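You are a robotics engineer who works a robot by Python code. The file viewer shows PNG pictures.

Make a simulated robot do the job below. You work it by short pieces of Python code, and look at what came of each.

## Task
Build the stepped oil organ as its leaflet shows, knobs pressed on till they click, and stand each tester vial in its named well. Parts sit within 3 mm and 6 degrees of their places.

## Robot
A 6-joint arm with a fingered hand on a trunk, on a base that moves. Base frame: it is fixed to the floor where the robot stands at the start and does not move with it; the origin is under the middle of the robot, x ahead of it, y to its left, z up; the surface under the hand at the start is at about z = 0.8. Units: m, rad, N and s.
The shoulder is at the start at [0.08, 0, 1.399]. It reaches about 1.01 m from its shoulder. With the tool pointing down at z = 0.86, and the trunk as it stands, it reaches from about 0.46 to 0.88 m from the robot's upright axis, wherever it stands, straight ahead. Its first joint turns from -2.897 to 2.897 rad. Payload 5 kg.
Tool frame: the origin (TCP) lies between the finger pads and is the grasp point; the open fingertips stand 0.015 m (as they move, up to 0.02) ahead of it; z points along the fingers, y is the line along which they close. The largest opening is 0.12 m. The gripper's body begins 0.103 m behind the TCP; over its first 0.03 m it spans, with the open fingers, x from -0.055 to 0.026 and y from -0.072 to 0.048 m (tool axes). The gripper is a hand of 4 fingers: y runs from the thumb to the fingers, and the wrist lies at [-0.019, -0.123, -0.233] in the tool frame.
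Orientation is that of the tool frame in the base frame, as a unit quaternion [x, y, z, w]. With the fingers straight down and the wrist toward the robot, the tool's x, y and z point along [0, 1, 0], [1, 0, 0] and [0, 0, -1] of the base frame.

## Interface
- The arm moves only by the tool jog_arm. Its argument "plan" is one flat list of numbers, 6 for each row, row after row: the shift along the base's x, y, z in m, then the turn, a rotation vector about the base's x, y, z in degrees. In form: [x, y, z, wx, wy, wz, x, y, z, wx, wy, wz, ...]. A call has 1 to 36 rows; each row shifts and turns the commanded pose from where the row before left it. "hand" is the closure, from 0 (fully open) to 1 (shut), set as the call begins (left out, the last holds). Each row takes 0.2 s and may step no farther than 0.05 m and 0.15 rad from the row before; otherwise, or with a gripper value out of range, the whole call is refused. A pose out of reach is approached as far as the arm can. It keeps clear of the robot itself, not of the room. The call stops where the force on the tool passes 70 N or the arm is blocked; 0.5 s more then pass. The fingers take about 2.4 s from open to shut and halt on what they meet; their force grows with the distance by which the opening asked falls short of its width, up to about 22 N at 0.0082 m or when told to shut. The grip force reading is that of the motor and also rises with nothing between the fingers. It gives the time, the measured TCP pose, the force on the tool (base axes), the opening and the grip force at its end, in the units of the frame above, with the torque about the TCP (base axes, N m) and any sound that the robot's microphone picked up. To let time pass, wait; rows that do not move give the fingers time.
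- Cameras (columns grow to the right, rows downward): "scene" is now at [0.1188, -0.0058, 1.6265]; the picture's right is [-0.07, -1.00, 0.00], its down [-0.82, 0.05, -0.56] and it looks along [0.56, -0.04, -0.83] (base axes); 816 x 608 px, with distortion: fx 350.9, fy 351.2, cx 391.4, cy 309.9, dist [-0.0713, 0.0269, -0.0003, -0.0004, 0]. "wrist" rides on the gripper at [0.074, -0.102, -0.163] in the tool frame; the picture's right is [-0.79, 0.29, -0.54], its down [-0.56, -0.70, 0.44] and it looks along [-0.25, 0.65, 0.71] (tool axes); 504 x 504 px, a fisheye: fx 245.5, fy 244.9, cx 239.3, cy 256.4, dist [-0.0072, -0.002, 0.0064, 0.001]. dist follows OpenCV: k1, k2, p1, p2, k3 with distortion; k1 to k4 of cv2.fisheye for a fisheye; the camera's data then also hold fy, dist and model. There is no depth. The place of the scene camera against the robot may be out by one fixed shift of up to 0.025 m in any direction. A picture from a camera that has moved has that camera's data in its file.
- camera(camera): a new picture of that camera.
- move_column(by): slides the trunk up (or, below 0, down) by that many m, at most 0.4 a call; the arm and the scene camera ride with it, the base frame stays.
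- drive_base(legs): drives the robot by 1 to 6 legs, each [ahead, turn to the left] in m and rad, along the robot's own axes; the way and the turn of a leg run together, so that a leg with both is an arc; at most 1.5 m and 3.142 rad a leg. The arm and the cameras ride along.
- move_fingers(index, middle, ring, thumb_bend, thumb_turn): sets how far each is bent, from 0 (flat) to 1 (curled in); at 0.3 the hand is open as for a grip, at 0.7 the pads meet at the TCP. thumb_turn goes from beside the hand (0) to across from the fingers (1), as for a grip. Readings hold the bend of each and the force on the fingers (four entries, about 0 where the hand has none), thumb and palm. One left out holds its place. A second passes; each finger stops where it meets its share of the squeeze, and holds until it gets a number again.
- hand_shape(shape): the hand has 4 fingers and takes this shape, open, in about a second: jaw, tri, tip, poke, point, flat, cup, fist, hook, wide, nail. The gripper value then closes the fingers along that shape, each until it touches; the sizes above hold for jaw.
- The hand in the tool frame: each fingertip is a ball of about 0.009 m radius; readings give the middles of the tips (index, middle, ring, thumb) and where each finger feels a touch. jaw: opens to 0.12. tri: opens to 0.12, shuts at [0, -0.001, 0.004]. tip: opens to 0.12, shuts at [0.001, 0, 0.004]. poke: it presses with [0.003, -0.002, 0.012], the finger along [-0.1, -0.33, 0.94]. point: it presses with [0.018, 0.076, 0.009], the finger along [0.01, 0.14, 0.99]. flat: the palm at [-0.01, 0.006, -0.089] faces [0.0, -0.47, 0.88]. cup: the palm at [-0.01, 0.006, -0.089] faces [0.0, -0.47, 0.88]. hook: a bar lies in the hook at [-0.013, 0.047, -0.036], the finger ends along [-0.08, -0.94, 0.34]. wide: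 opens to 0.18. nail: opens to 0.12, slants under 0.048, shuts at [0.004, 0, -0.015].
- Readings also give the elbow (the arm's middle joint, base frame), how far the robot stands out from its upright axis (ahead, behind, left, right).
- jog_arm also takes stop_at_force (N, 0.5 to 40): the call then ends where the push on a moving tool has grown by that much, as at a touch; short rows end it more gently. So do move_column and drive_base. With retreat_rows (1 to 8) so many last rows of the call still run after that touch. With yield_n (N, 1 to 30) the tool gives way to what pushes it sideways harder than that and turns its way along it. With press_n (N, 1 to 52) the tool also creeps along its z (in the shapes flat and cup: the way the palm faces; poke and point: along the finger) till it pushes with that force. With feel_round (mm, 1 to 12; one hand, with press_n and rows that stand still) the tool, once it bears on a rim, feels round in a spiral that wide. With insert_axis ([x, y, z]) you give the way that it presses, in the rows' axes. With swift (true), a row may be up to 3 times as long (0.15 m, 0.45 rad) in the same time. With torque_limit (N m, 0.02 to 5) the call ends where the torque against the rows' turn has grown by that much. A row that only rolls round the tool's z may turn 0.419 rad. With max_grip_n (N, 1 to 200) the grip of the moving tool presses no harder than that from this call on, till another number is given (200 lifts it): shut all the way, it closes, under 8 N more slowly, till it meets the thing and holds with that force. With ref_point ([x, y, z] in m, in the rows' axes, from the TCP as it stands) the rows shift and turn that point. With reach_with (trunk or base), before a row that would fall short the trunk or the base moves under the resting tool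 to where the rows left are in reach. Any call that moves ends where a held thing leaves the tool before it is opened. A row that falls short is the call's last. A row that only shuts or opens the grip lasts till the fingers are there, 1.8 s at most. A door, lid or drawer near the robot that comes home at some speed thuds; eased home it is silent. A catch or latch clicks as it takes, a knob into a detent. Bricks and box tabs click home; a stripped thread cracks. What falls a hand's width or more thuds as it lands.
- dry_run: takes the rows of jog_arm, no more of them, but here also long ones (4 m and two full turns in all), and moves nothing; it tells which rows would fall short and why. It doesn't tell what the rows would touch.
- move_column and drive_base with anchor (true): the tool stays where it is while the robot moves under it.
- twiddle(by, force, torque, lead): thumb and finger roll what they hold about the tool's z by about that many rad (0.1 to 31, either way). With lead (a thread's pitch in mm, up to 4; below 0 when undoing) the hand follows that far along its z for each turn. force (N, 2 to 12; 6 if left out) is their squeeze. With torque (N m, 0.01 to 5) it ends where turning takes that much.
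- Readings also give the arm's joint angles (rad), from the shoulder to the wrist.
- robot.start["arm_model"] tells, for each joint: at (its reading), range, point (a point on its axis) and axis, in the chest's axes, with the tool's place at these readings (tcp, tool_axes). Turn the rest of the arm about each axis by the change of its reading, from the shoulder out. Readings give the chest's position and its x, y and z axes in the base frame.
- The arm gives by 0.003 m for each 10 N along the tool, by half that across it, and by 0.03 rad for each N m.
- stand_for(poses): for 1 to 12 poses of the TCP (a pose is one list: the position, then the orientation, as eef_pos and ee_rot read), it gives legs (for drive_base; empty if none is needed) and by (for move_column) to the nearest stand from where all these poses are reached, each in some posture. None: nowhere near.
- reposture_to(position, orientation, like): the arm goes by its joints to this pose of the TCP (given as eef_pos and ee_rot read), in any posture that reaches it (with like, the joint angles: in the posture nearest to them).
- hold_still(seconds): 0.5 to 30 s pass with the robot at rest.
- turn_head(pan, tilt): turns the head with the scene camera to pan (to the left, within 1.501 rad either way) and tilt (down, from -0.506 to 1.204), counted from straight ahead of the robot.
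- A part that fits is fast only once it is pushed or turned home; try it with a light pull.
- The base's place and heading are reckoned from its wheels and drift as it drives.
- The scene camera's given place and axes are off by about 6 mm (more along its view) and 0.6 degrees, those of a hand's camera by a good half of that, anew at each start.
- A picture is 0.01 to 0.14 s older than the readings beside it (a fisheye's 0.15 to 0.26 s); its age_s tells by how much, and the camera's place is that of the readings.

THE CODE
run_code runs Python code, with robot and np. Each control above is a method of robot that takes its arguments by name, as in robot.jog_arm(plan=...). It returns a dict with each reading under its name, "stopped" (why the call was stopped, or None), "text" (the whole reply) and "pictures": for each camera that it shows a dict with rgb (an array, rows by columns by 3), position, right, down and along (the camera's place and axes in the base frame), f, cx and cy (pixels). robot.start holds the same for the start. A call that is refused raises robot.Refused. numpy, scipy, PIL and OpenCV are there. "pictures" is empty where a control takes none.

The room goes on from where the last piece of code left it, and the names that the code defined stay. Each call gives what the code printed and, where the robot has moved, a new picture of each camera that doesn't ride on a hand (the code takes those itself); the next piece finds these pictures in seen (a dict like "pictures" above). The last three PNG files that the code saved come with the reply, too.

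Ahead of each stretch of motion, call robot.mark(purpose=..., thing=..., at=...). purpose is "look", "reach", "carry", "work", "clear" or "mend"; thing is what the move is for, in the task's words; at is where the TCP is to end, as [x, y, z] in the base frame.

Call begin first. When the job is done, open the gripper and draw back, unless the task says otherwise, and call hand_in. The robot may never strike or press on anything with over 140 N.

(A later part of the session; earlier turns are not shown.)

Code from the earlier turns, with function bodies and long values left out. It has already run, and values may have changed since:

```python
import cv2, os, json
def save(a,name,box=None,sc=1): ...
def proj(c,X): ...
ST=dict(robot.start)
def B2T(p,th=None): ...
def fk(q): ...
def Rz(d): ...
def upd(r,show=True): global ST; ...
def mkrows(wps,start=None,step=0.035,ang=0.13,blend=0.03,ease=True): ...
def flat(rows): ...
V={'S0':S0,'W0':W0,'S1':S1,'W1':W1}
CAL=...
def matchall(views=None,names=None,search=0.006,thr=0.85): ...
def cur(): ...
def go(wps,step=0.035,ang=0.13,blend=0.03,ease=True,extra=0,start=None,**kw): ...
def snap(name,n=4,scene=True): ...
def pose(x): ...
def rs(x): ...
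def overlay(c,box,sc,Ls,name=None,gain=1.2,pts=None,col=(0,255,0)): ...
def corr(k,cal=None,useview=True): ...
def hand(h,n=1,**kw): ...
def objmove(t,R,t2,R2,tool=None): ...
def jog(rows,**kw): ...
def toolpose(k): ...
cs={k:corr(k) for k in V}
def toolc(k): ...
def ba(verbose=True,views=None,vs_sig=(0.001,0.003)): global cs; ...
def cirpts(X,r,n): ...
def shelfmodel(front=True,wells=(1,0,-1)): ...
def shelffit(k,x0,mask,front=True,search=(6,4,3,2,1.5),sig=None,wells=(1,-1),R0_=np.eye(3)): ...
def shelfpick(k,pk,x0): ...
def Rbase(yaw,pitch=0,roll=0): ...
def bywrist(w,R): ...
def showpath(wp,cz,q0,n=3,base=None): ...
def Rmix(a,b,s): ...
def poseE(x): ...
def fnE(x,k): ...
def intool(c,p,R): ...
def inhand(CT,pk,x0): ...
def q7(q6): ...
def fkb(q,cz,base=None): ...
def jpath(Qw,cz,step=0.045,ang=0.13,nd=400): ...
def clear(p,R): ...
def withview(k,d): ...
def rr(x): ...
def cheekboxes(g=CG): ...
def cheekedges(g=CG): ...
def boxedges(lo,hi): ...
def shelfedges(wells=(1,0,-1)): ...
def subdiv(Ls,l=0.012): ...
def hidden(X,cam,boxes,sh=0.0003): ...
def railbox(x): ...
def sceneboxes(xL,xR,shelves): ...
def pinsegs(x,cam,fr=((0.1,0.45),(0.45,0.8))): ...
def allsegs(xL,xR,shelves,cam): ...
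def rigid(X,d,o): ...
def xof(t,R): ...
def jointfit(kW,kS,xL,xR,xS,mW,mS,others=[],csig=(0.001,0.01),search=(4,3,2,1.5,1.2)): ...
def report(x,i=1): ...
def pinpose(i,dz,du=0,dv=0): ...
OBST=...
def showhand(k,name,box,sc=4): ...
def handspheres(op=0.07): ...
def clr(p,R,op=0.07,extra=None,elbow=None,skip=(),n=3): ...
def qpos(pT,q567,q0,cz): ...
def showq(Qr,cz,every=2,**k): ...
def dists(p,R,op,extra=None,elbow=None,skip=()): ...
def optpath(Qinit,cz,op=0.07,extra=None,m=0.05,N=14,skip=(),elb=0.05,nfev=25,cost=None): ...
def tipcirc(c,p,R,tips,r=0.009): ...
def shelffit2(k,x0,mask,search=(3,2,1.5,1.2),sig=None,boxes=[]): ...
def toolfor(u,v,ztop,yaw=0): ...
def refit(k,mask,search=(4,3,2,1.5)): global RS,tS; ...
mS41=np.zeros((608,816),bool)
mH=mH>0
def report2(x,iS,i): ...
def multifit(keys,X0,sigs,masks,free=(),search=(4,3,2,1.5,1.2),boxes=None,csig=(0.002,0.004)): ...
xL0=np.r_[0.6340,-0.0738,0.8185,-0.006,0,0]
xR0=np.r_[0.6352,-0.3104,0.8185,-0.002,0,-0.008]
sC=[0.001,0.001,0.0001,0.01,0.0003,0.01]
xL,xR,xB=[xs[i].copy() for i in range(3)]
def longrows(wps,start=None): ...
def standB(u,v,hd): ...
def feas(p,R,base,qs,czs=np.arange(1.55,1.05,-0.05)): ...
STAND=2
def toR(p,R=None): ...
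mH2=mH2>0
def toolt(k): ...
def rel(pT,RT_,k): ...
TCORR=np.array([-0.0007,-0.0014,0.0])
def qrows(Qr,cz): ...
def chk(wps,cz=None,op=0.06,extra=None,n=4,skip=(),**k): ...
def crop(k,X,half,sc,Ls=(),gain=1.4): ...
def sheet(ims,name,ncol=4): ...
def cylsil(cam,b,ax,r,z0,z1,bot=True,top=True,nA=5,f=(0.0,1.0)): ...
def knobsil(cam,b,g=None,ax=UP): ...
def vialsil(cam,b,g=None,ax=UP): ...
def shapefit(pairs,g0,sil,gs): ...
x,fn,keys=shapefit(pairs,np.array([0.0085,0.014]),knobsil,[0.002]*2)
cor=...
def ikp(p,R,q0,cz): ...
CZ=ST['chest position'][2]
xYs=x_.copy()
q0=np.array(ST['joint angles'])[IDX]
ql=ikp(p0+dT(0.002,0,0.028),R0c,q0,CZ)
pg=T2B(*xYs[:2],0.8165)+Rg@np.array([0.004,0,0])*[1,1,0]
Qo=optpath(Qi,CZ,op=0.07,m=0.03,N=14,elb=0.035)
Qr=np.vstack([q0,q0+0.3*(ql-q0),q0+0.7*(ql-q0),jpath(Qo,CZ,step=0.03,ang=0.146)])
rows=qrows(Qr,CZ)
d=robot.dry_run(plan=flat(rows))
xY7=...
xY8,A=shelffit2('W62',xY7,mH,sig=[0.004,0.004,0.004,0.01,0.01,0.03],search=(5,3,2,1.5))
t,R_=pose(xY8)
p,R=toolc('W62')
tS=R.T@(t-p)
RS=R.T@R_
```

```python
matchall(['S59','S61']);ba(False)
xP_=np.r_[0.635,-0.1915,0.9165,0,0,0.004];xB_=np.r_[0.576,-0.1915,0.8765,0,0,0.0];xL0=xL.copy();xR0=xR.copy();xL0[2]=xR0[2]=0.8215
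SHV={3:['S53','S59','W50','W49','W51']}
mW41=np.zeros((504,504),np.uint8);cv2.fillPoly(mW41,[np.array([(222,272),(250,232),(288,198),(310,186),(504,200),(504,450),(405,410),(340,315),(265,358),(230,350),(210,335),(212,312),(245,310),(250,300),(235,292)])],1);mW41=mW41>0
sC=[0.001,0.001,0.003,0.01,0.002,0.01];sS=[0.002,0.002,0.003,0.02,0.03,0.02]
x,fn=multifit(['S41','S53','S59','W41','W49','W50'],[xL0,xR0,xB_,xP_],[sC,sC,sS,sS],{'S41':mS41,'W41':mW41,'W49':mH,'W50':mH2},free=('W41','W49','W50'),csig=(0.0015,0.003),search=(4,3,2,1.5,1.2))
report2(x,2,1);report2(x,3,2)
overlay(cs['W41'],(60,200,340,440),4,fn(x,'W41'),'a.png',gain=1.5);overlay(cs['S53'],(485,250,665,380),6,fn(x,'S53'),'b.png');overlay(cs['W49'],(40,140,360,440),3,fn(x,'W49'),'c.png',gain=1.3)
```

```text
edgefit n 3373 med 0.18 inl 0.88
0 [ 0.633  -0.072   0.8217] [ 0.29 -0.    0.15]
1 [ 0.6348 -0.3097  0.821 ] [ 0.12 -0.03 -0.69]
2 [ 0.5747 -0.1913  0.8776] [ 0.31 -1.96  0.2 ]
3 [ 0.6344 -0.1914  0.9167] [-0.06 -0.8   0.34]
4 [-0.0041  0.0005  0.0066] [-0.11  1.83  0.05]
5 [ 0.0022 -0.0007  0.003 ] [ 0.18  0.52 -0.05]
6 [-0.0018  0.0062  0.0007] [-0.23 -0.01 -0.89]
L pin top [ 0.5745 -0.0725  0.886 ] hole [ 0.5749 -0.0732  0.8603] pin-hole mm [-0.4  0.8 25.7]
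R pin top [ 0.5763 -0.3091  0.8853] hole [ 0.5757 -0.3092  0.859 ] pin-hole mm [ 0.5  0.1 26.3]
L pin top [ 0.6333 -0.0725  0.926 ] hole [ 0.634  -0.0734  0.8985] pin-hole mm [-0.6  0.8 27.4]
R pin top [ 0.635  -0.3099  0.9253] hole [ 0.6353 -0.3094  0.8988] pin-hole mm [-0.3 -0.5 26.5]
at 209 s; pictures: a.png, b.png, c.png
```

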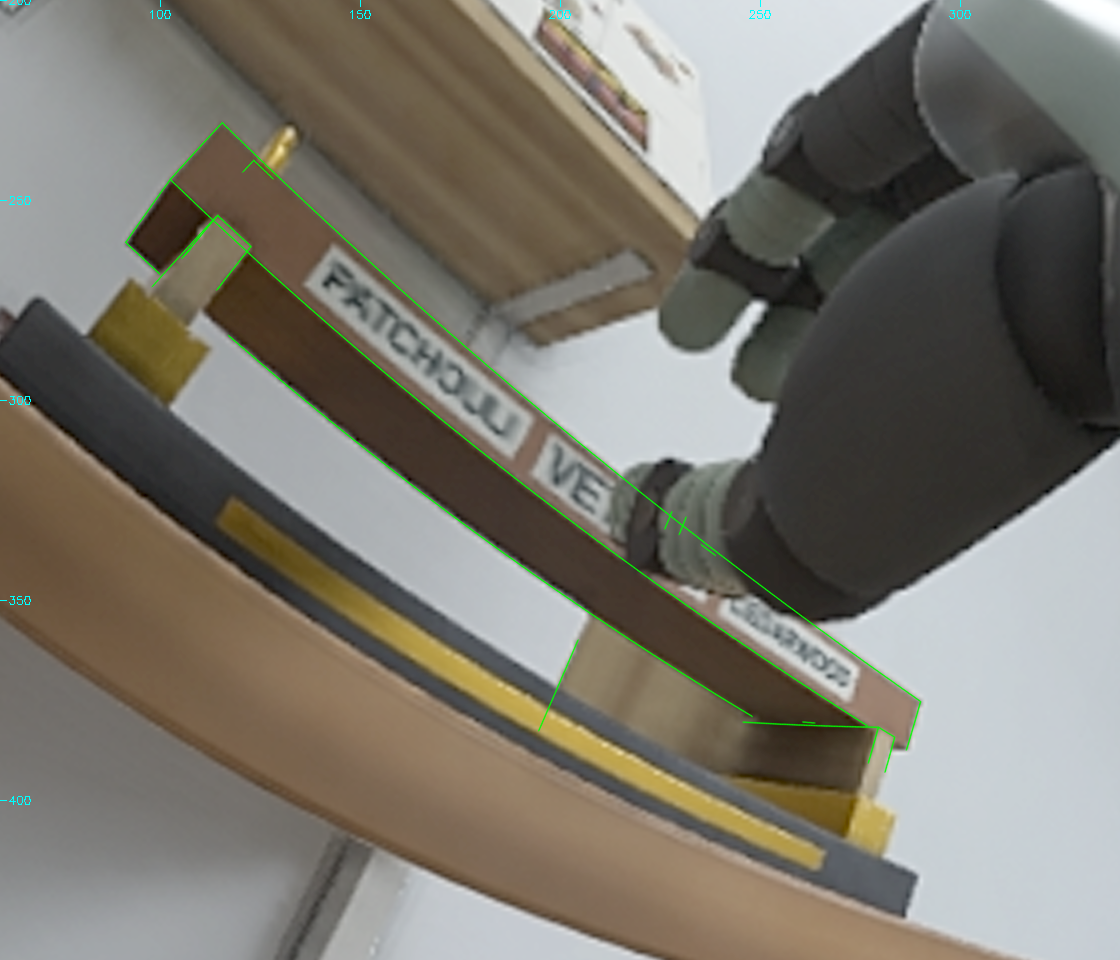

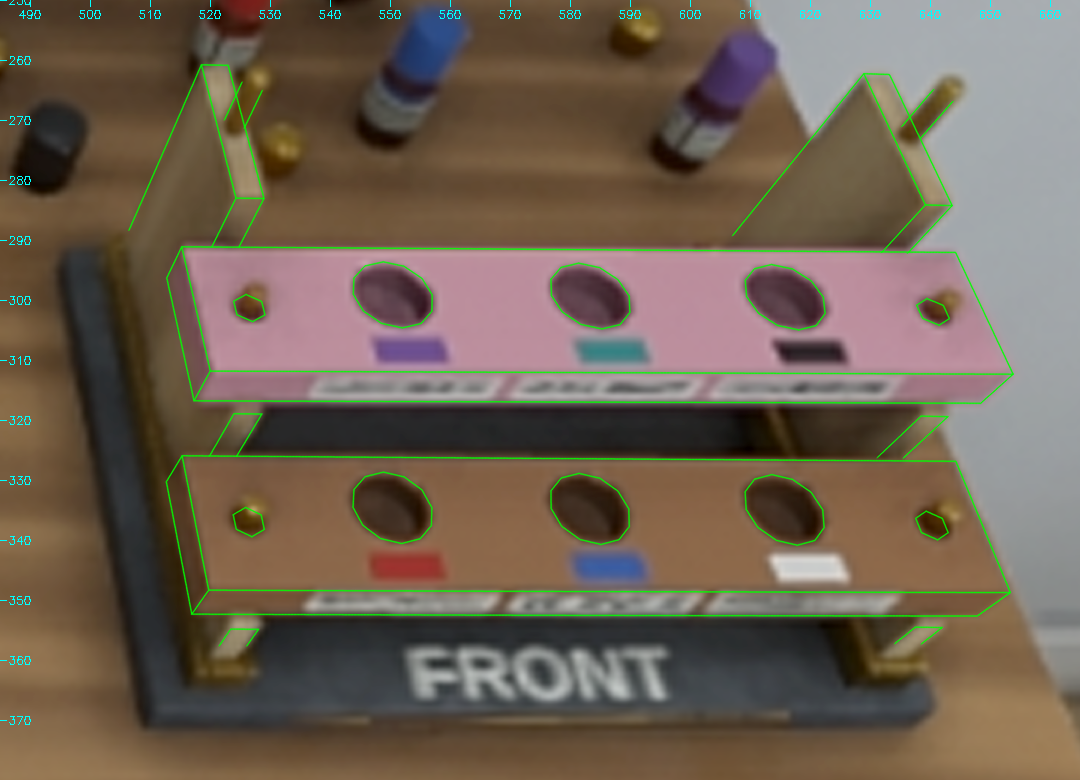

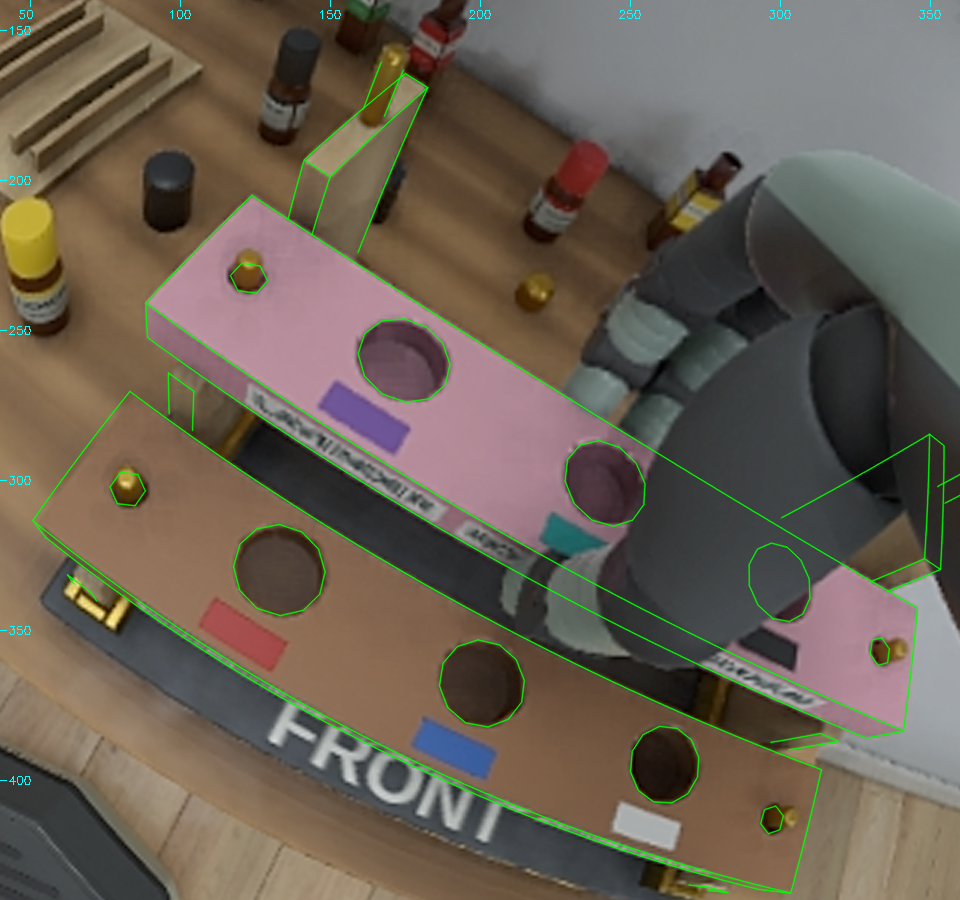

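```python
xs=x.reshape(-1,6);xL,xR,xB,xPk=[xs[i].copy() for i in range(4)]
OBST.pop('yel');OBST.pop('org3');OBST['chL']=([0.663,-0.079,0],[0.724,-0.066,0.939]);OBST['chR']=([0.663,-0.316,0],[0.724,-0.304,0.939]);OBST['pL']=([0.688,-0.077,0],[0.697,-0.068,0.967]);OBST['pR']=([0.689,-0.315,0],[0.698,-0.306,0.967])
shpts=(tS+TCORR)+cor@RS.T
for a in[(0.693,-0.191,0.990),(0.675,-0.191,1.003),(0.693,-0.191,0.9565)]:
    p,R=toolfor(*a);print(a,clr(p,R,0.05,n=3))
p,R=cur()
wp=[(p+[0,0,0.05],R),toR(*toolfor(0.55,0.135,0.93,13)),toR(*toolfor(0.575,0.03,1.01,6)),toR(*toolfor(0.63,-0.13,1.015,1)),toR(*toolfor(0.672,-0.191,1.004,0.3))]
ok=chk(wp,op=0.05,extra=shpts,step=0.032,blend=0.03,n=7,skip=('table',))
```

```text
(0.693, -0.191, 0.99) wshelf 0.025(12) org2 0.047(3) leaf 0.054(12)
(0.675, -0.191, 1.003) wshelf 0.025(7) leaf 0.057(7) org2 0.060(3)
(0.693, -0.191, 0.9565) org2 0.014(3) wshelf 0.036(12) leaf 0.068(12)
rows 17 q_end [ 0.95  0.51  1.21  0.55 -1.36 -0.87] q6 range [-1.53 -1.05] e 0.0 vyel 0.014@1 pL 0.019@16 org2 0.019@5 pR 0.019@16 wshelf 0.026@16 cups 0.037@0 org1 0.045@4
at 209 s; pictures: scene
```

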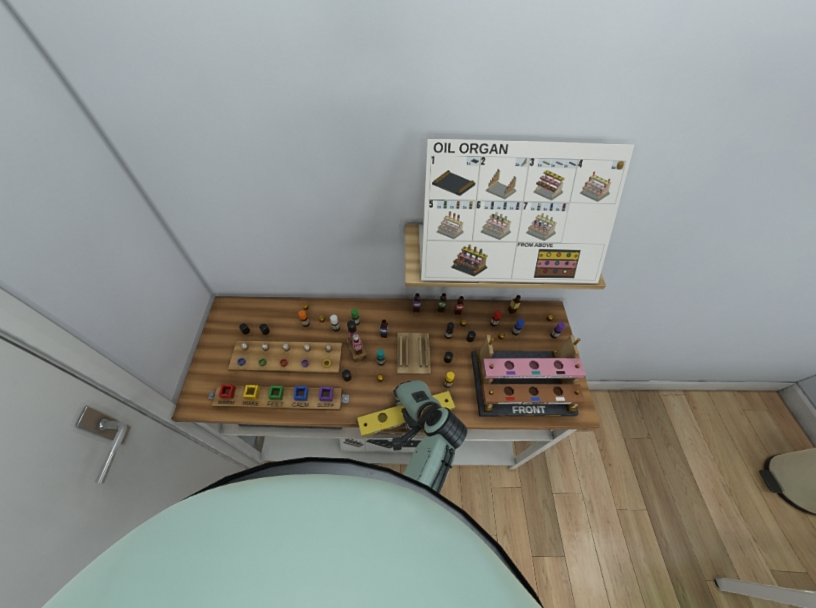

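```python
p,R=cur()
wp=[(p+[0,0,0.06],R),toR(*toolfor(0.548,0.14,0.955,13)),toR(*toolfor(0.575,0.03,1.015,6)),toR(*toolfor(0.63,-0.13,1.018,1)),toR(*toolfor(0.672,-0.191,1.004,0.3))]
robot.mark(purpose='carry',thing='yellow shelf',at=[round(float(a),3) for a in toR(toolfor(0.693,-0.191,0.9565)[0])])
if chk(wp,op=0.05,extra=shpts,step=0.03,blend=0.03,n=7,skip=('table',)):
    rows=np.vstack([[[0,0,0.005,0,0,0]],mkrows(wp,start=(p+[0,0,0.005],R),step=0.03,blend=0.03)])
    upd(robot.jog_arm(plan=flat(rows)))
    snap('63');matchall(['S63']);ba(False)
    x_,A=refit('W63',mH,search=(6,4,3,2,1.5))
    mS=np.zeros((608,816),np.uint8);cv2.fillPoly(mS,[np.array([(505,320),(600,320),(600,420),(500,520),(425,490),(490,410),(505,370)])],1);mS=mS>0
    SHV={4:['W63']}
    sC=[0.0007,0.0007,0.0003,0.005,0.001,0.005];sS=[0.0007,0.0007,0.0005,0.003,0.003,0.005]
    x,fn=multifit(['S53','W63'],[xL,xR,xB,xPk,x_],[sC,sC,sS,sS,(0.004,0.03)],{'W63':mH},free=('W63',),csig=(0.003,0.004))
    report2(x,4,3);overlay(cs['W63'],(40,160,380,460),3,fn(x,'W63'),'a.png',gain=1.3)
```

```text
rows 19 q_end [ 0.95  0.51  1.21  0.55 -1.36 -0.87] q6 range [-1.54 -1.05] e 0.0 vyel 0.014@1 pL 0.019@18 pR 0.019@18 wshelf 0.026@18 org2 0.035@6 cups 0.037@0 chL 0.047@18
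t 213.4 stop None | T [ 0.6747 -0.1814  1.0025] ypr [ 1.3 -0.7  5.6] F [-0.2, 0.6, -1.7] Tq [-0.02, -0.02, 0.0] w 0.0427 g 16.3 cz 1.551 q [0.948, 0.515, 0.0, 1.21, 0.56, -1.367, -0.869]
    {'touch': [[0.0062, 0.0215, 0.0044], [-0.0152, 0.0212, 0.0042], [-0.0362, 0.0201, 0.0004], [0.0006, -0.029, 0.0044]], "joints allow a turn about the tool's z of": [2.618, -0.698]}
edgefit n 413 med 0.24 inl 0.79
W63 shelf [ 0.6734 -0.19    1.0033] change mm [-0.5 -0.1 -0.5] deg [-0.3  -2.88 -0.05]
in hand [-3.9 -3.1 -2.4] shift [-0.2 -0.5  0.5] turn [-2.87 -0.33 -0.22]
edgefit n 1812 med 0.19 inl 0.89
0 [ 0.6329 -0.0719  0.8218] [ 0.39  0.02 -0.08]
1 [ 0.6349 -0.3097  0.8211] [ 0.12 -0.02 -0.75]
2 [ 0.5758 -0.192   0.8762] [ 0.01 -1.98  0.07]
3 [ 0.634  -0.1915  0.917 ] [-0.04 -0.84  0.51]
4 [ 0.6701 -0.1915  1.002 ] [-0.02 -3.23  0.51]
5 [0.0048 0.0008 0.0021] [ 0.07  0.44 -0.06]
L pin top [ 0.692  -0.073   0.9661] hole [ 0.6701 -0.0735  0.9839] pin-hole mm [ 21.9   0.5 -17.9]
R pin top [ 0.6939 -0.3108  0.9654] hole [ 0.6722 -0.3095  0.9841] pin-hole mm [ 21.7  -1.3 -18.7]
at 213 s; pictures: scene, a.png
```

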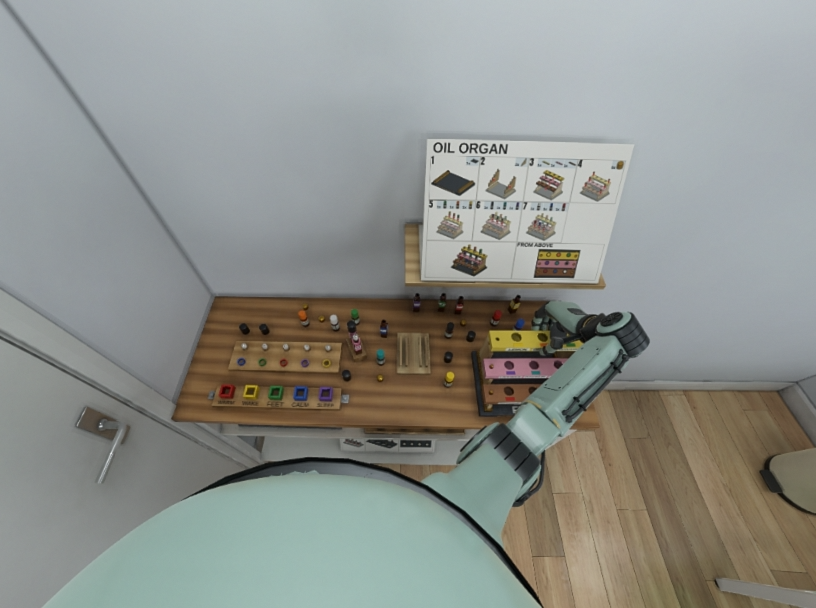

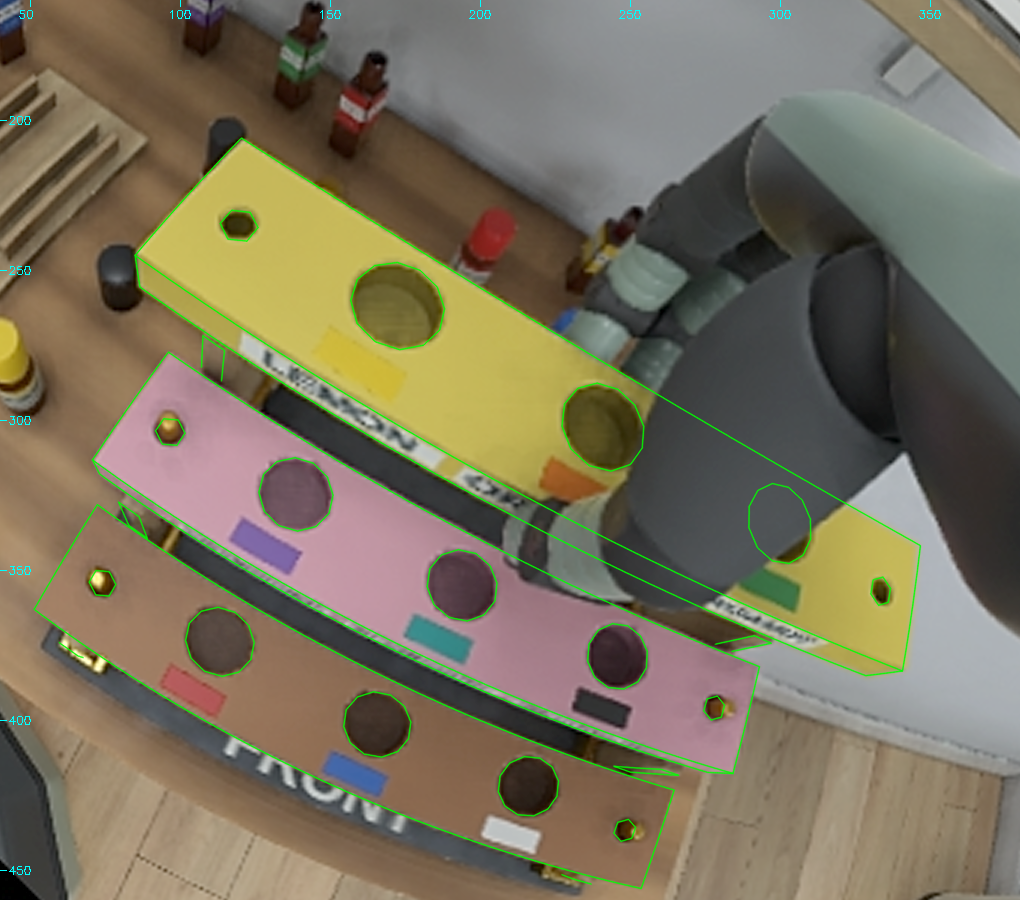

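```python
xs=x.reshape(-1,6);xL,xR,xB,xPk,xS=[xs[i].copy() for i in range(5)]
xS[4]+=np.radians(0.9)
t,R=pose(xS);P0=cur();pc0,Rc0=toolt('W63');dcam=xs[5][:3]
def relmove(t,R,t2,R2,tool):
    s=CAL['stand'][STAND];Rs=Rz(np.degrees(s[2]));p2,Rn=objmove(t,R,t2,R2,tool=tool);p0,R0c=cur()
    return p0+Rs.T@(p2-tool[0]),Rs.T@Rn@tool[1].T@Rs@R0c
tool=(pc0-dcam,Rc0)
w1=relmove(t,R,*pinpose(3,0.012,-0.002),tool);w2=relmove(t,R,*pinpose(3,0.005,0),tool)
if chk([w1,w2],op=0.05,step=0.009,blend=0.005,n=3):
    go([w1,w2],step=0.009,blend=0.005,extra=1)
    snap('64');matchall(['S64']);ba(False)
    x_,A=refit('W64',mH,search=(4,3,2,1.5));xS=x_.copy();xS[:3]-=B2T(dcam)
    SHV={4:['W64','S64']}
    mS=np.zeros((608,816),np.uint8);cv2.fillPoly(mS,[np.array([(528,295),(660,295),(660,420),(500,520),(425,490),(500,420),(550,375),(535,345)])],1);mS=mS>0
    x,fn=multifit(['S53','S64','W64'],[xL,xR,xB,xPk,xS],[sC,sC,sS,sS,(0.004,0.03)],{'W64':mH,'S64':mS},free=('W64',),csig=(0.004,0.005),search=(5,4,3,2,1.5,1.2))
    report2(x,4,3);overlay(cs['W64'],(40,160,380,460),3,fn(x,'W64'),'a.png',gain=1.3);overlay(cs['S64'],(465,290,625,420),6,fn(x,'S64'),'b.png',gain=1.3)
```

```text
rows 5 q_end [ 0.9   0.58  1.07  0.52 -1.31 -0.86] q6 range [-1.36 -1.31] e 0.0 wshelf 0.017@4 leaf 0.046@3 org2 0.049@4
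t 214.7 stop None | T [ 0.6978 -0.1816  0.9883] ypr [1.2 1.3 5.2] F [-0.2, 0.0, -1.4] Tq [-0.01, -0.02, 0.0] w 0.0427 g 15.9 cz 1.551 q [0.909, 0.572, 0.0, 1.082, 0.527, -1.306, -0.866]
    {'touch': [[0.0072, 0.0204, 0.0051], [-0.0163, 0.0208, 0.0053], [-0.0363, 0.0213, 0.0], [0.0, -0.0293, 0.0038]], "joints allow a turn about the tool's z of": [2.269, -0.524]}
   now [ 0.6977 -0.1826  0.9886] [1.15 1.28 5.2 ] err mm [-0.8 -0.8  0.6] rows 6
edgefit n 409 med 0.25 inl 0.79
W64 shelf [ 0.6953 -0.1913  0.9907] change mm [-0.1  0.  -0. ] deg [ 0.02 -0.16 -0.02]
in hand [-3.9 -3.1 -2.3] shift [ 0.  -0.1  0. ] turn [-0.16  0.02  0.  ]
edgefit n 2287 med 0.19 inl 0.86
0 [ 0.6334 -0.0721  0.8216] [ 0.38  0.01 -0.19]
1 [ 0.6352 -0.3099  0.8209] [ 0.14 -0.01 -0.76]
2 [ 0.5755 -0.1918  0.8768] [ 0.06 -1.79  0.11]
3 [ 0.6338 -0.1913  0.9172] [-0.01 -1.7   0.51]
4 [ 0.6894 -0.1936  0.9899] [  0.43 -20.55   0.82]
5 [0.0004 0.0019 0.0015] [ 0.05 -0.29 -0.04]
L pin top [ 0.6926 -0.0733  0.9659] hole [ 0.6939 -0.0754  0.9736] pin-hole mm [-1.3  2.1 -7.6]
R pin top [ 0.6942 -0.311   0.9652] hole [ 0.6975 -0.3114  0.9725] pin-hole mm [-3.3  0.4 -7.3]
at 215 s; pictures: scene, a.png, b.png
```

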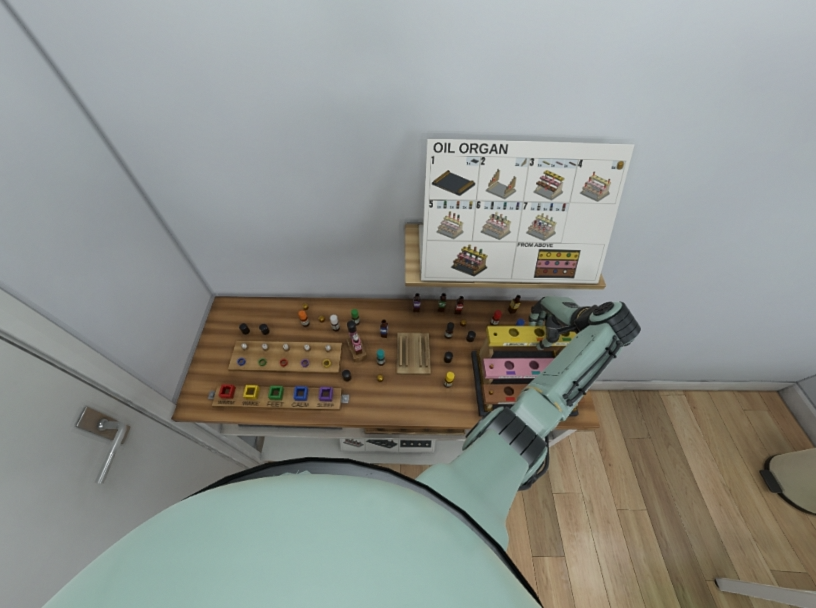

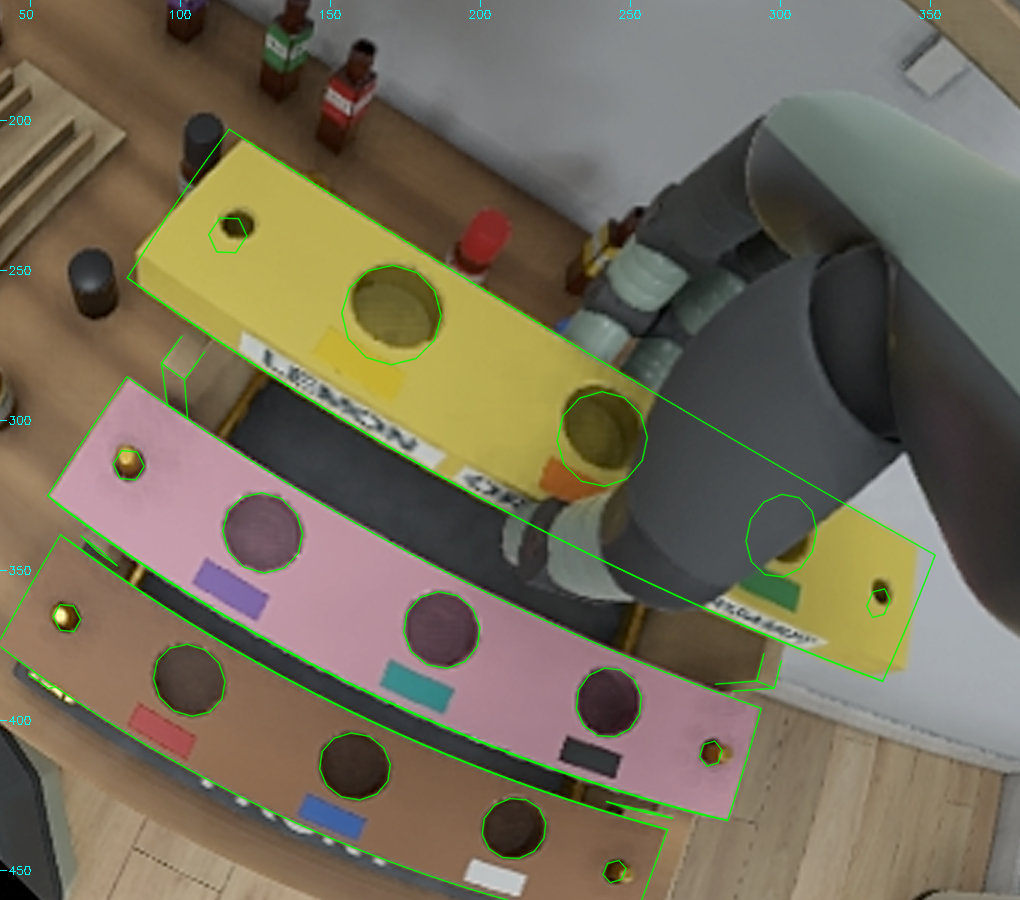

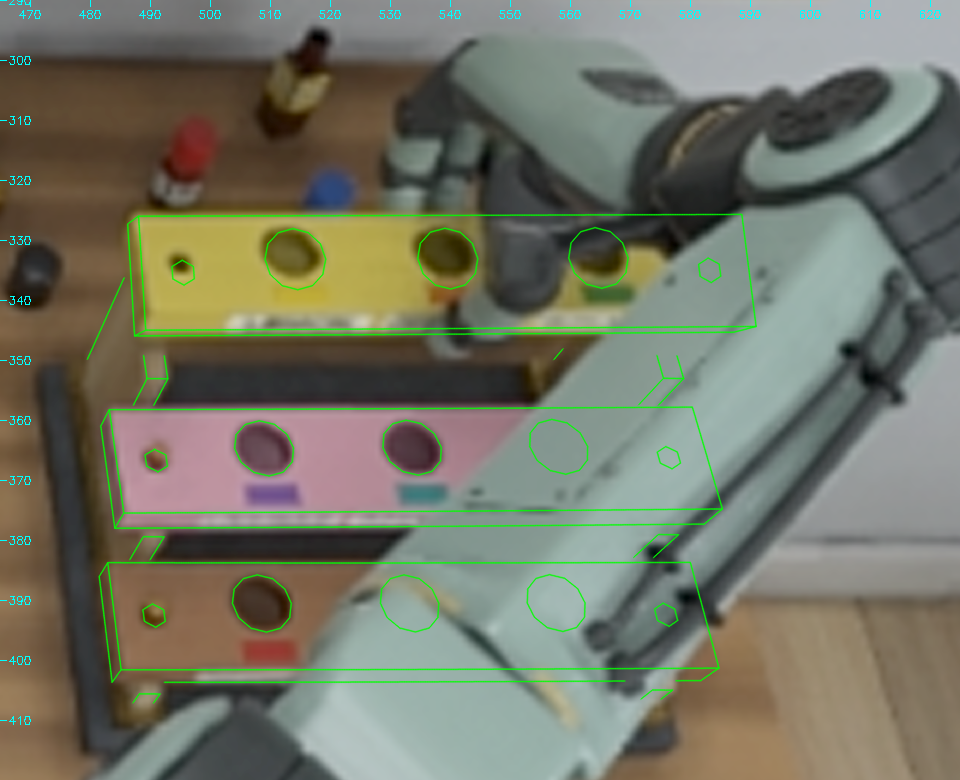

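```python
x,fn=multifit(['S53','S64','W64'],[xL,xR,xB,xPk,x_],[sC,sC,sS,sS,(0.004,0.01)],{'W64':mH,'S64':mS},free=('W64',),csig=(0.004,0.005),search=(2.5,2,2,1.5,1.2))
report2(x,4,3);overlay(cs['W64'],(40,160,380,460),3,fn(x,'W64'),'a.png',gain=1.3);overlay(cs['S64'],(465,290,625,420),6,fn(x,'S64'),'b.png',gain=1.3)
x2,fn=multifit(['S53','W64'],[xL,xR,xB,xPk,x_],[sC,sC,sS,sS,(0.004,0.01)],{'W64':mH,'S64':mS},free=('W64',),csig=(0.004,0.005),search=(2.5,2,2,1.5,1.2))
report2(x2,4,3)
```

```text
edgefit n 2313 med 0.19 inl 0.87
0 [ 0.6334 -0.0723  0.8216] [ 0.37  0.01 -0.11]
1 [ 0.6351 -0.3098  0.8209] [ 0.16 -0.01 -0.77]
2 [ 0.5755 -0.1919  0.8766] [ 0.07 -1.88  0.11]
3 [ 0.6337 -0.1913  0.9173] [ 0.01 -1.83  0.51]
4 [ 0.6943 -0.1938  0.9889] [-0.23 -1.05  0.6 ]
5 [0.0011 0.0022 0.0016] [ 0.01 -0.13 -0.04]
L pin top [ 0.6926 -0.0733  0.9659] hole [ 0.6934 -0.0758  0.9704] pin-hole mm [-0.8  2.5 -4.5]
R pin top [ 0.6942 -0.311   0.9652] hole [ 0.6958 -0.3118  0.9714] pin-hole mm [-1.6  0.8 -6.1]
edgefit n 1991 med 0.19 inl 0.87
0 [ 0.6333 -0.0721  0.8216] [ 0.4   0.01 -0.07]
1 [ 0.6351 -0.3099  0.8209] [ 0.14 -0.01 -0.76]
2 [ 0.5754 -0.1918  0.8768] [ 0.07 -1.83  0.11]
3 [ 0.6337 -0.1912  0.9174] [ 0.01 -1.79  0.52]
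4 [ 0.6942 -0.1935  0.9889] [-0.35 -1.03  0.59]
5 [0.0009 0.0017 0.0017] [ 0.09 -0.18 -0.04]
L pin top [ 0.6925 -0.0732  0.9659] hole [ 0.6934 -0.0756  0.9701] pin-hole mm [-0.9  2.4 -4.2]
R pin top [ 0.6941 -0.311   0.9652] hole [ 0.6958 -0.3116  0.9716] pin-hole mm [-1.6  0.6 -6.4]
at 215 s; pictures: a.png, b.png
```

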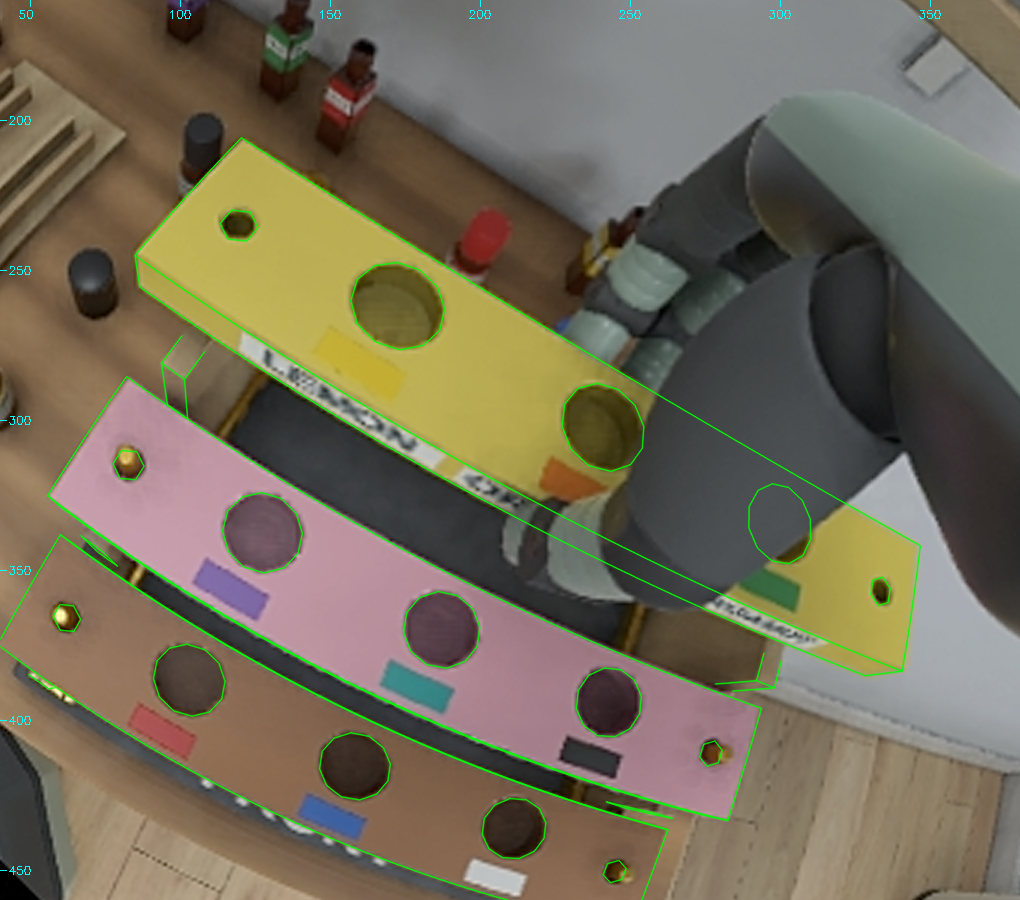

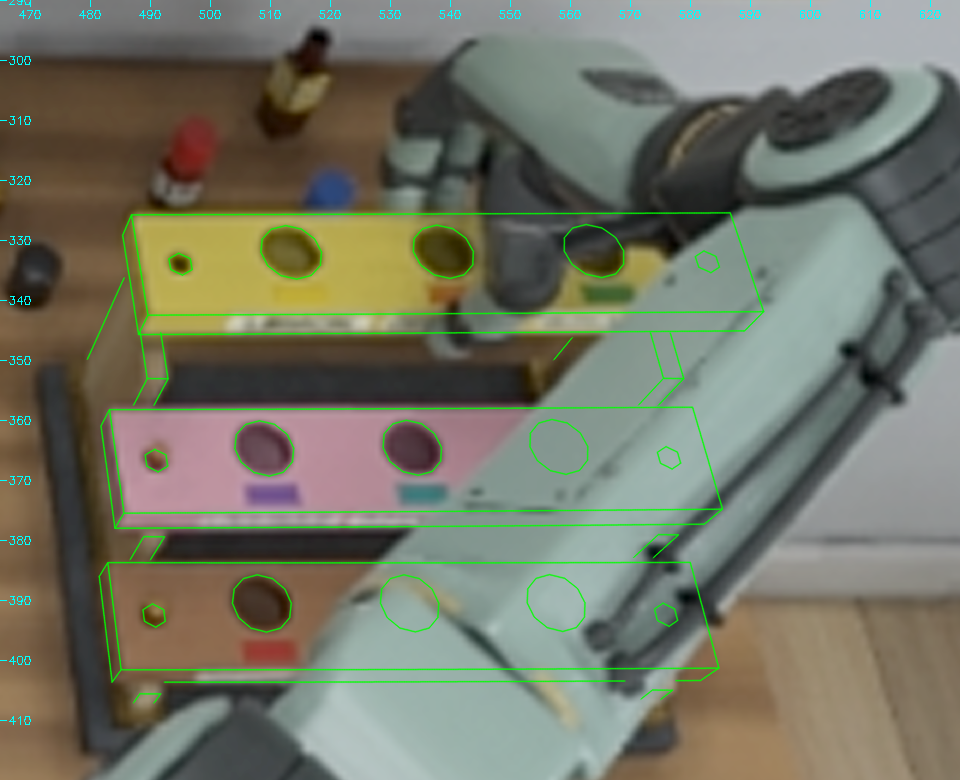

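```python
xs=x.reshape(-1,6);xL,xR,xB,xPk,xS=[xs[i].copy() for i in range(5)]
jog([[-0.0011,0.0015,-0.001,0.25,0,-0.2]]+[[0,0,-0.003,0,0,0]]*4,stop_at_force=3)
snap('65',scene=False);cs['W65']=corr('W65');x_,A=refit('W65',mH,search=(5,3,2,1.5));overlay(cs['W65'],(60,180,360,440),4,A,'a.png',gain=1.3)
```

```text
t 216.0 stop None | T [ 0.6969 -0.1822  0.9749] ypr [0.8 1.3 5.3] F [-0.6, 0.3, -0.9] Tq [-0.01, 0.05, -0.06] w 0.0412 g 16.0 cz 1.551 q [0.909, 0.567, 0.0, 1.054, 0.531, -1.272, -0.874]
    {'touch': [[0.0079, 0.0207, 0.0054], [-0.0138, 0.0214, 0.0055], [-0.0355, 0.0211, 0.0002], [0.0001, -0.0287, 0.0046]], "joints allow a turn about the tool's z of": [2.269, -0.524]}
   now [ 0.6981 -0.1811  0.9742] [0.68 1.33 5.24] moved [  0.4   1.5 -14.4] F_T [-0.6  0.2 -0.9] ff [8.7, 4.4, 1.4, 0.0, 14.9, 0.0]
edgefit n 414 med 0.23 inl 0.8
W65 shelf [ 0.6957 -0.1898  0.9762] change mm [ 0.  -0.  -0.1] deg [0.32 0.19 0.16]
in hand [-4.  -3.1 -2.3] shift [-0.   0.   0.1] turn [ 0.21  0.32 -0.15]
at 216 s; pictures: scene, a.png
```

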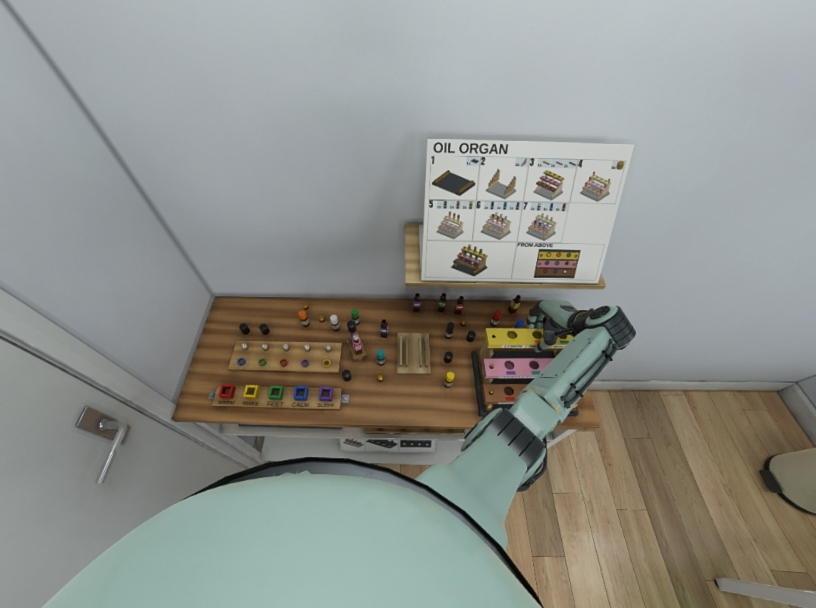

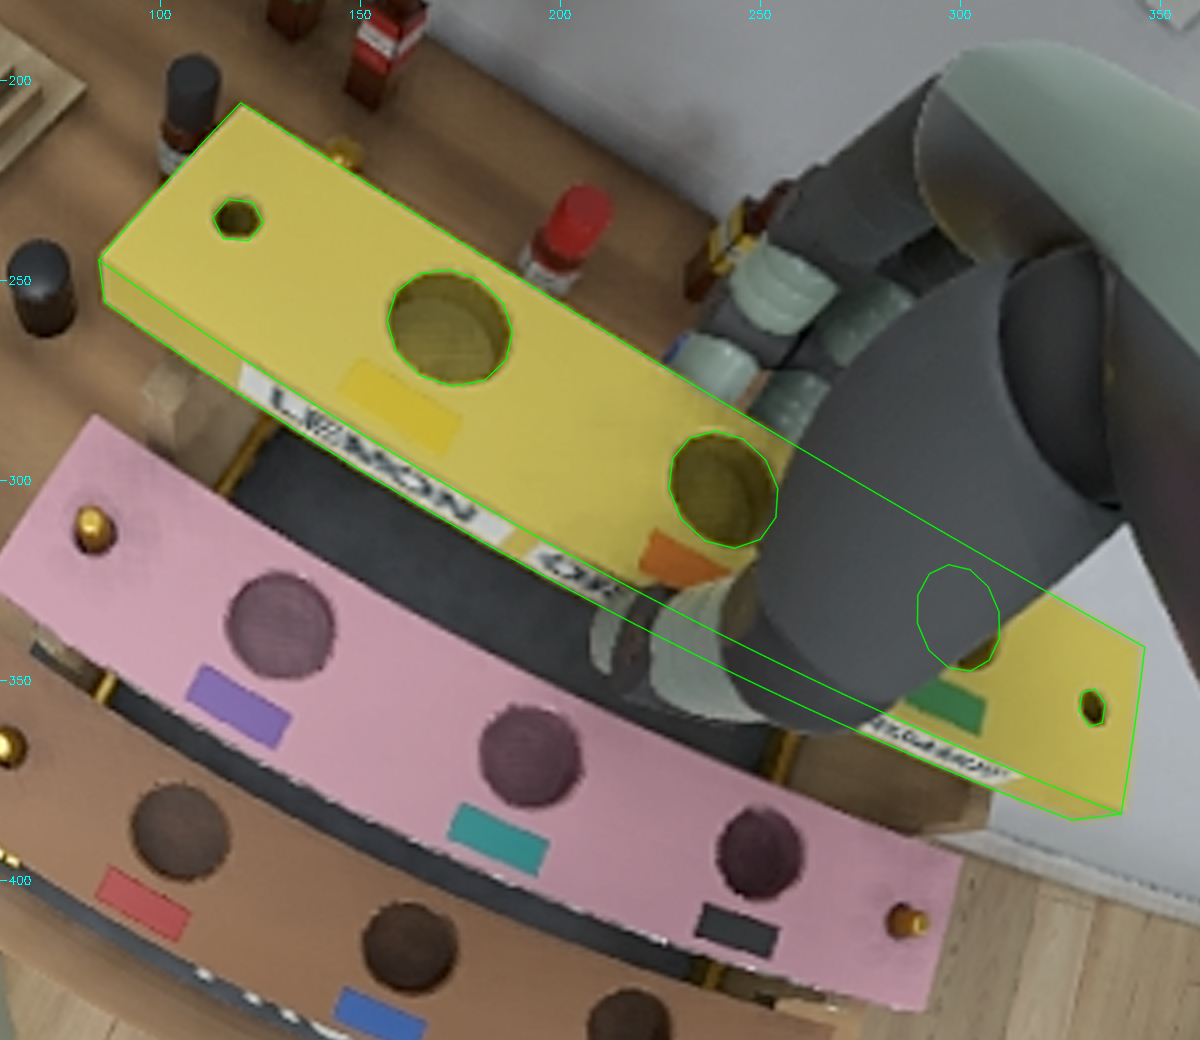

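```python
jog([[0,0,-0.003,0,0,0]]*5+[[0,0,-0.002,0,0,0]]*4,stop_at_force=3.5)
snap('66',scene=False);cs['W66']=corr('W66');x_,A=refit('W66',mH,search=(4,3,2,1.5));save(V['W66']['rgb'],'w.png',box=(20,130,380,480),sc=3)
```

```text
t 218.3 stop stopped in row 9: the force on the tool changed by as much as was asked; the commanded pose now lies on the row's line, as far along as the tool got | T [ 0.6961 -0.1819  0.9566] ypr [0.6 1.3 5.2] F [1.2, 1.2, 0.2] Tq [0.02, -0.01, -0.02] w 0.041 g 16.3 cz 1.5509 q [0.911, 0.572, 0.0, 0.991, 0.541, -1.222, -0.908]
    {'touch': [[0.0093, 0.0216, 0.005], [-0.0134, 0.0212, 0.0053], [-0.0357, 0.0219, -0.0004], [0.0001, -0.0285, 0.0048]], "joints allow a turn about the tool's z of": [2.094, -0.524], 'stopped in row 9': "the force on the tool changed by as much as was asked; the commanded pose now lies on the row's line, as far along as the tool got"}
   now [ 0.6959 -0.1822  0.9557] [0.56 1.22 5.21] moved [ -2.2  -1.1 -18.5] F_T [1.  1.4 0.2] ff [9.4, 4.8, 1.6, 0.0, 15.0, 0.1]
edgefit n 412 med 0.24 inl 0.77
W66 shelf [ 0.6936 -0.1903  0.9575] change mm [ 0.1  0.6 -0.2] deg [-0.16  0.21  0.27]
in hand [-3.4 -3.  -2.1] shift [0.6 0.1 0.2] turn [ 0.23 -0.16 -0.25]
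at 218 s; pictures: scene, w.png
```

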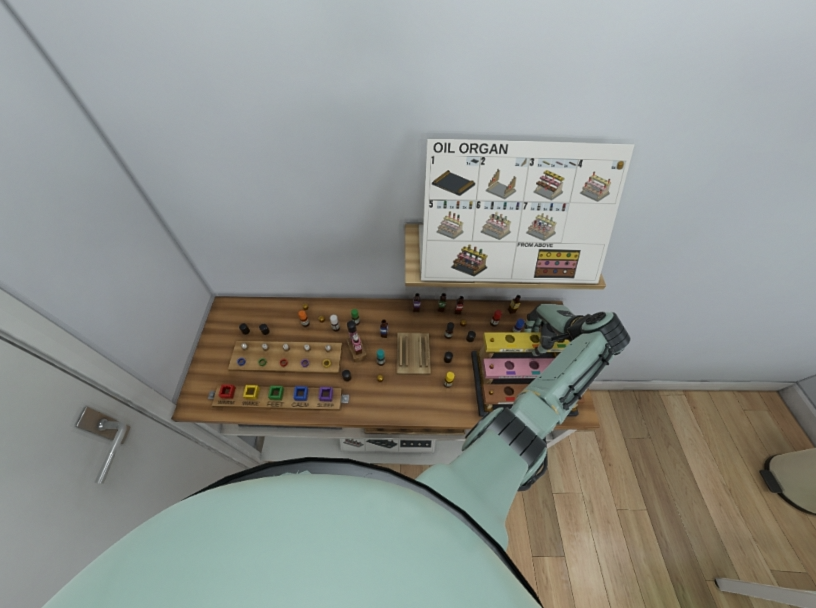

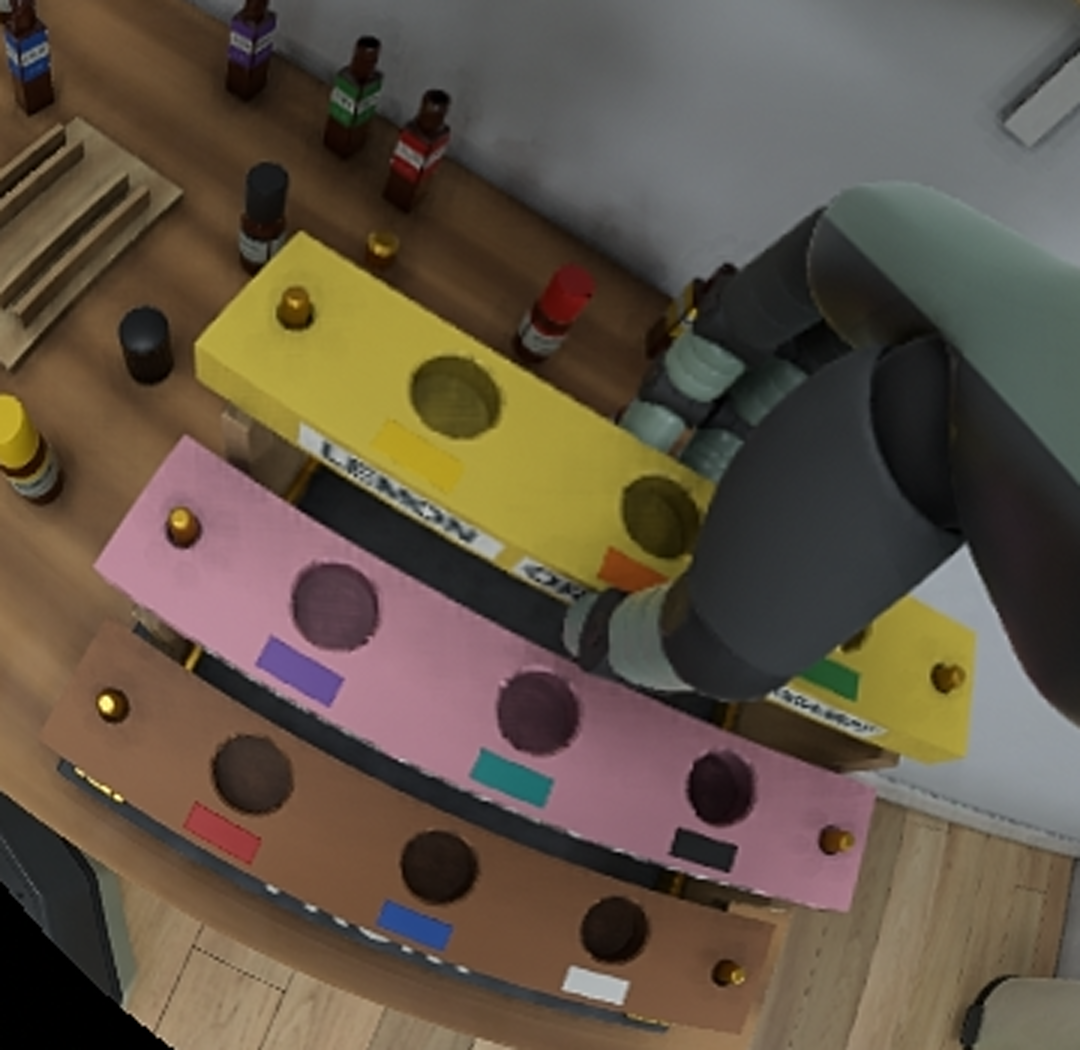

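```python
t_,Rq,pts,axs=fk(np.zeros(7));print('joint pts in tool',((pts-t_)@Rq).round(3)[4:],'axes',(axs@Rq).round(3)[4:])
print([(k,V[k]['st'].get('shape'),round(V[k]['st']['gripper_width'],3)) for k in V if k[0]=='S'])
def tview(k):
    # the camera of view k in the tool frame
    kw='W'+k[1:];p,R=toolt(kw) if kw in V else (None,None)
    return intool(corr(k),p,R)
def gridview(k,name=None,half=60,sc=8,ctr=(0,0,-0.09),gain=1.7,Ls=()):
    c=tview(k);u=proj(c,np.array(ctr)).round().astype(int)
    return overlay(c,(u[0]-half,u[1]-half,u[0]+half,u[1]+half),sc,Ls,name,gain=gain)
for k in['S37','S55','S64','S51','S23','S29','S15','S7','S4']:
    c=tview(k);d=c['position']-[0,0,-0.09];print(k,(d/np.linalg.norm(d)).round(2),np.linalg.norm(d).round(2))
def ax3(): return [(np.zeros(3),np.eye(3)[i]*0.02) for i in range(3)]
sheet([gridview(k,half=60,sc=4,Ls=ax3()) for k in['S37','S55','S64','S23','S29','S15']],'a.png',3)
```

```text
joint pts in tool [[-0.019 -0.262 -0.418]
 [-0.019 -0.123 -0.233]
 [-0.019 -0.081 -0.177]] axes [[ 0.     0.602  0.799]
 [-1.     0.     0.   ]
 [ 0.     0.602  0.799]]
[('S0', 'jaw', 0.12), ('S1', 'jaw', 0.12), ('S2', 'jaw', 0.06), ('S3', 'jaw', 0.042), ('S4', 'jaw', 0.028), ('S7', 'jaw', 0.003), ('S12', 'jaw', 0.035), ('S15', 'jaw', 0.0), ('S21', 'jaw', 0.035), ('S23', 'tip', 0.028), ('S29', 'tip', 0.004), ('S30', 'jaw', 0.113), ('S32', 'jaw', 0.048), ('S36', 'jaw', 0.008), ('S37', 'jaw', 0.008), ('S38', 'jaw', 0.01), ('S39', 'jaw', 0.01), ('S40', 'jaw', 0.011), ('S41', 'jaw', 0.029), ('S42', 'jaw', 0.072), ('S46', 'jaw', 0.043), ('S47', 'jaw', 0.043), ('S50', 'jaw', 0.063), ('S51', 'jaw', 0.063), ('S52', 'jaw', 0.062), ('S53', 'jaw', 0.062), ('S59', 'jaw', 0.043), ('S61', 'jaw', 0.069), ('S63', 'jaw', 0.043), ('S64', 'jaw', 0.043)]
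S37 [ 0.09  0.91 -0.4 ] 0.77
Traceback (most recent call last):
  File "code142", line 11, in <module>
    c=tview(k);d=c['position']-[0,0,-0.09];print(k,(d/np.linalg.norm(d)).round(2),np.linalg.norm(d).round(2))
  File "code142", line 6, in tview
    return intool(corr(k),p,R)
                  ~~~~^^^
  File "code19", line 4, in corr
    cal=cal or CAL;c=V[k];m=cal[k[0]].copy()
                     ~^^^
KeyError: 'S55'
at 218 s; pictures: none, as the robot has not moved
```

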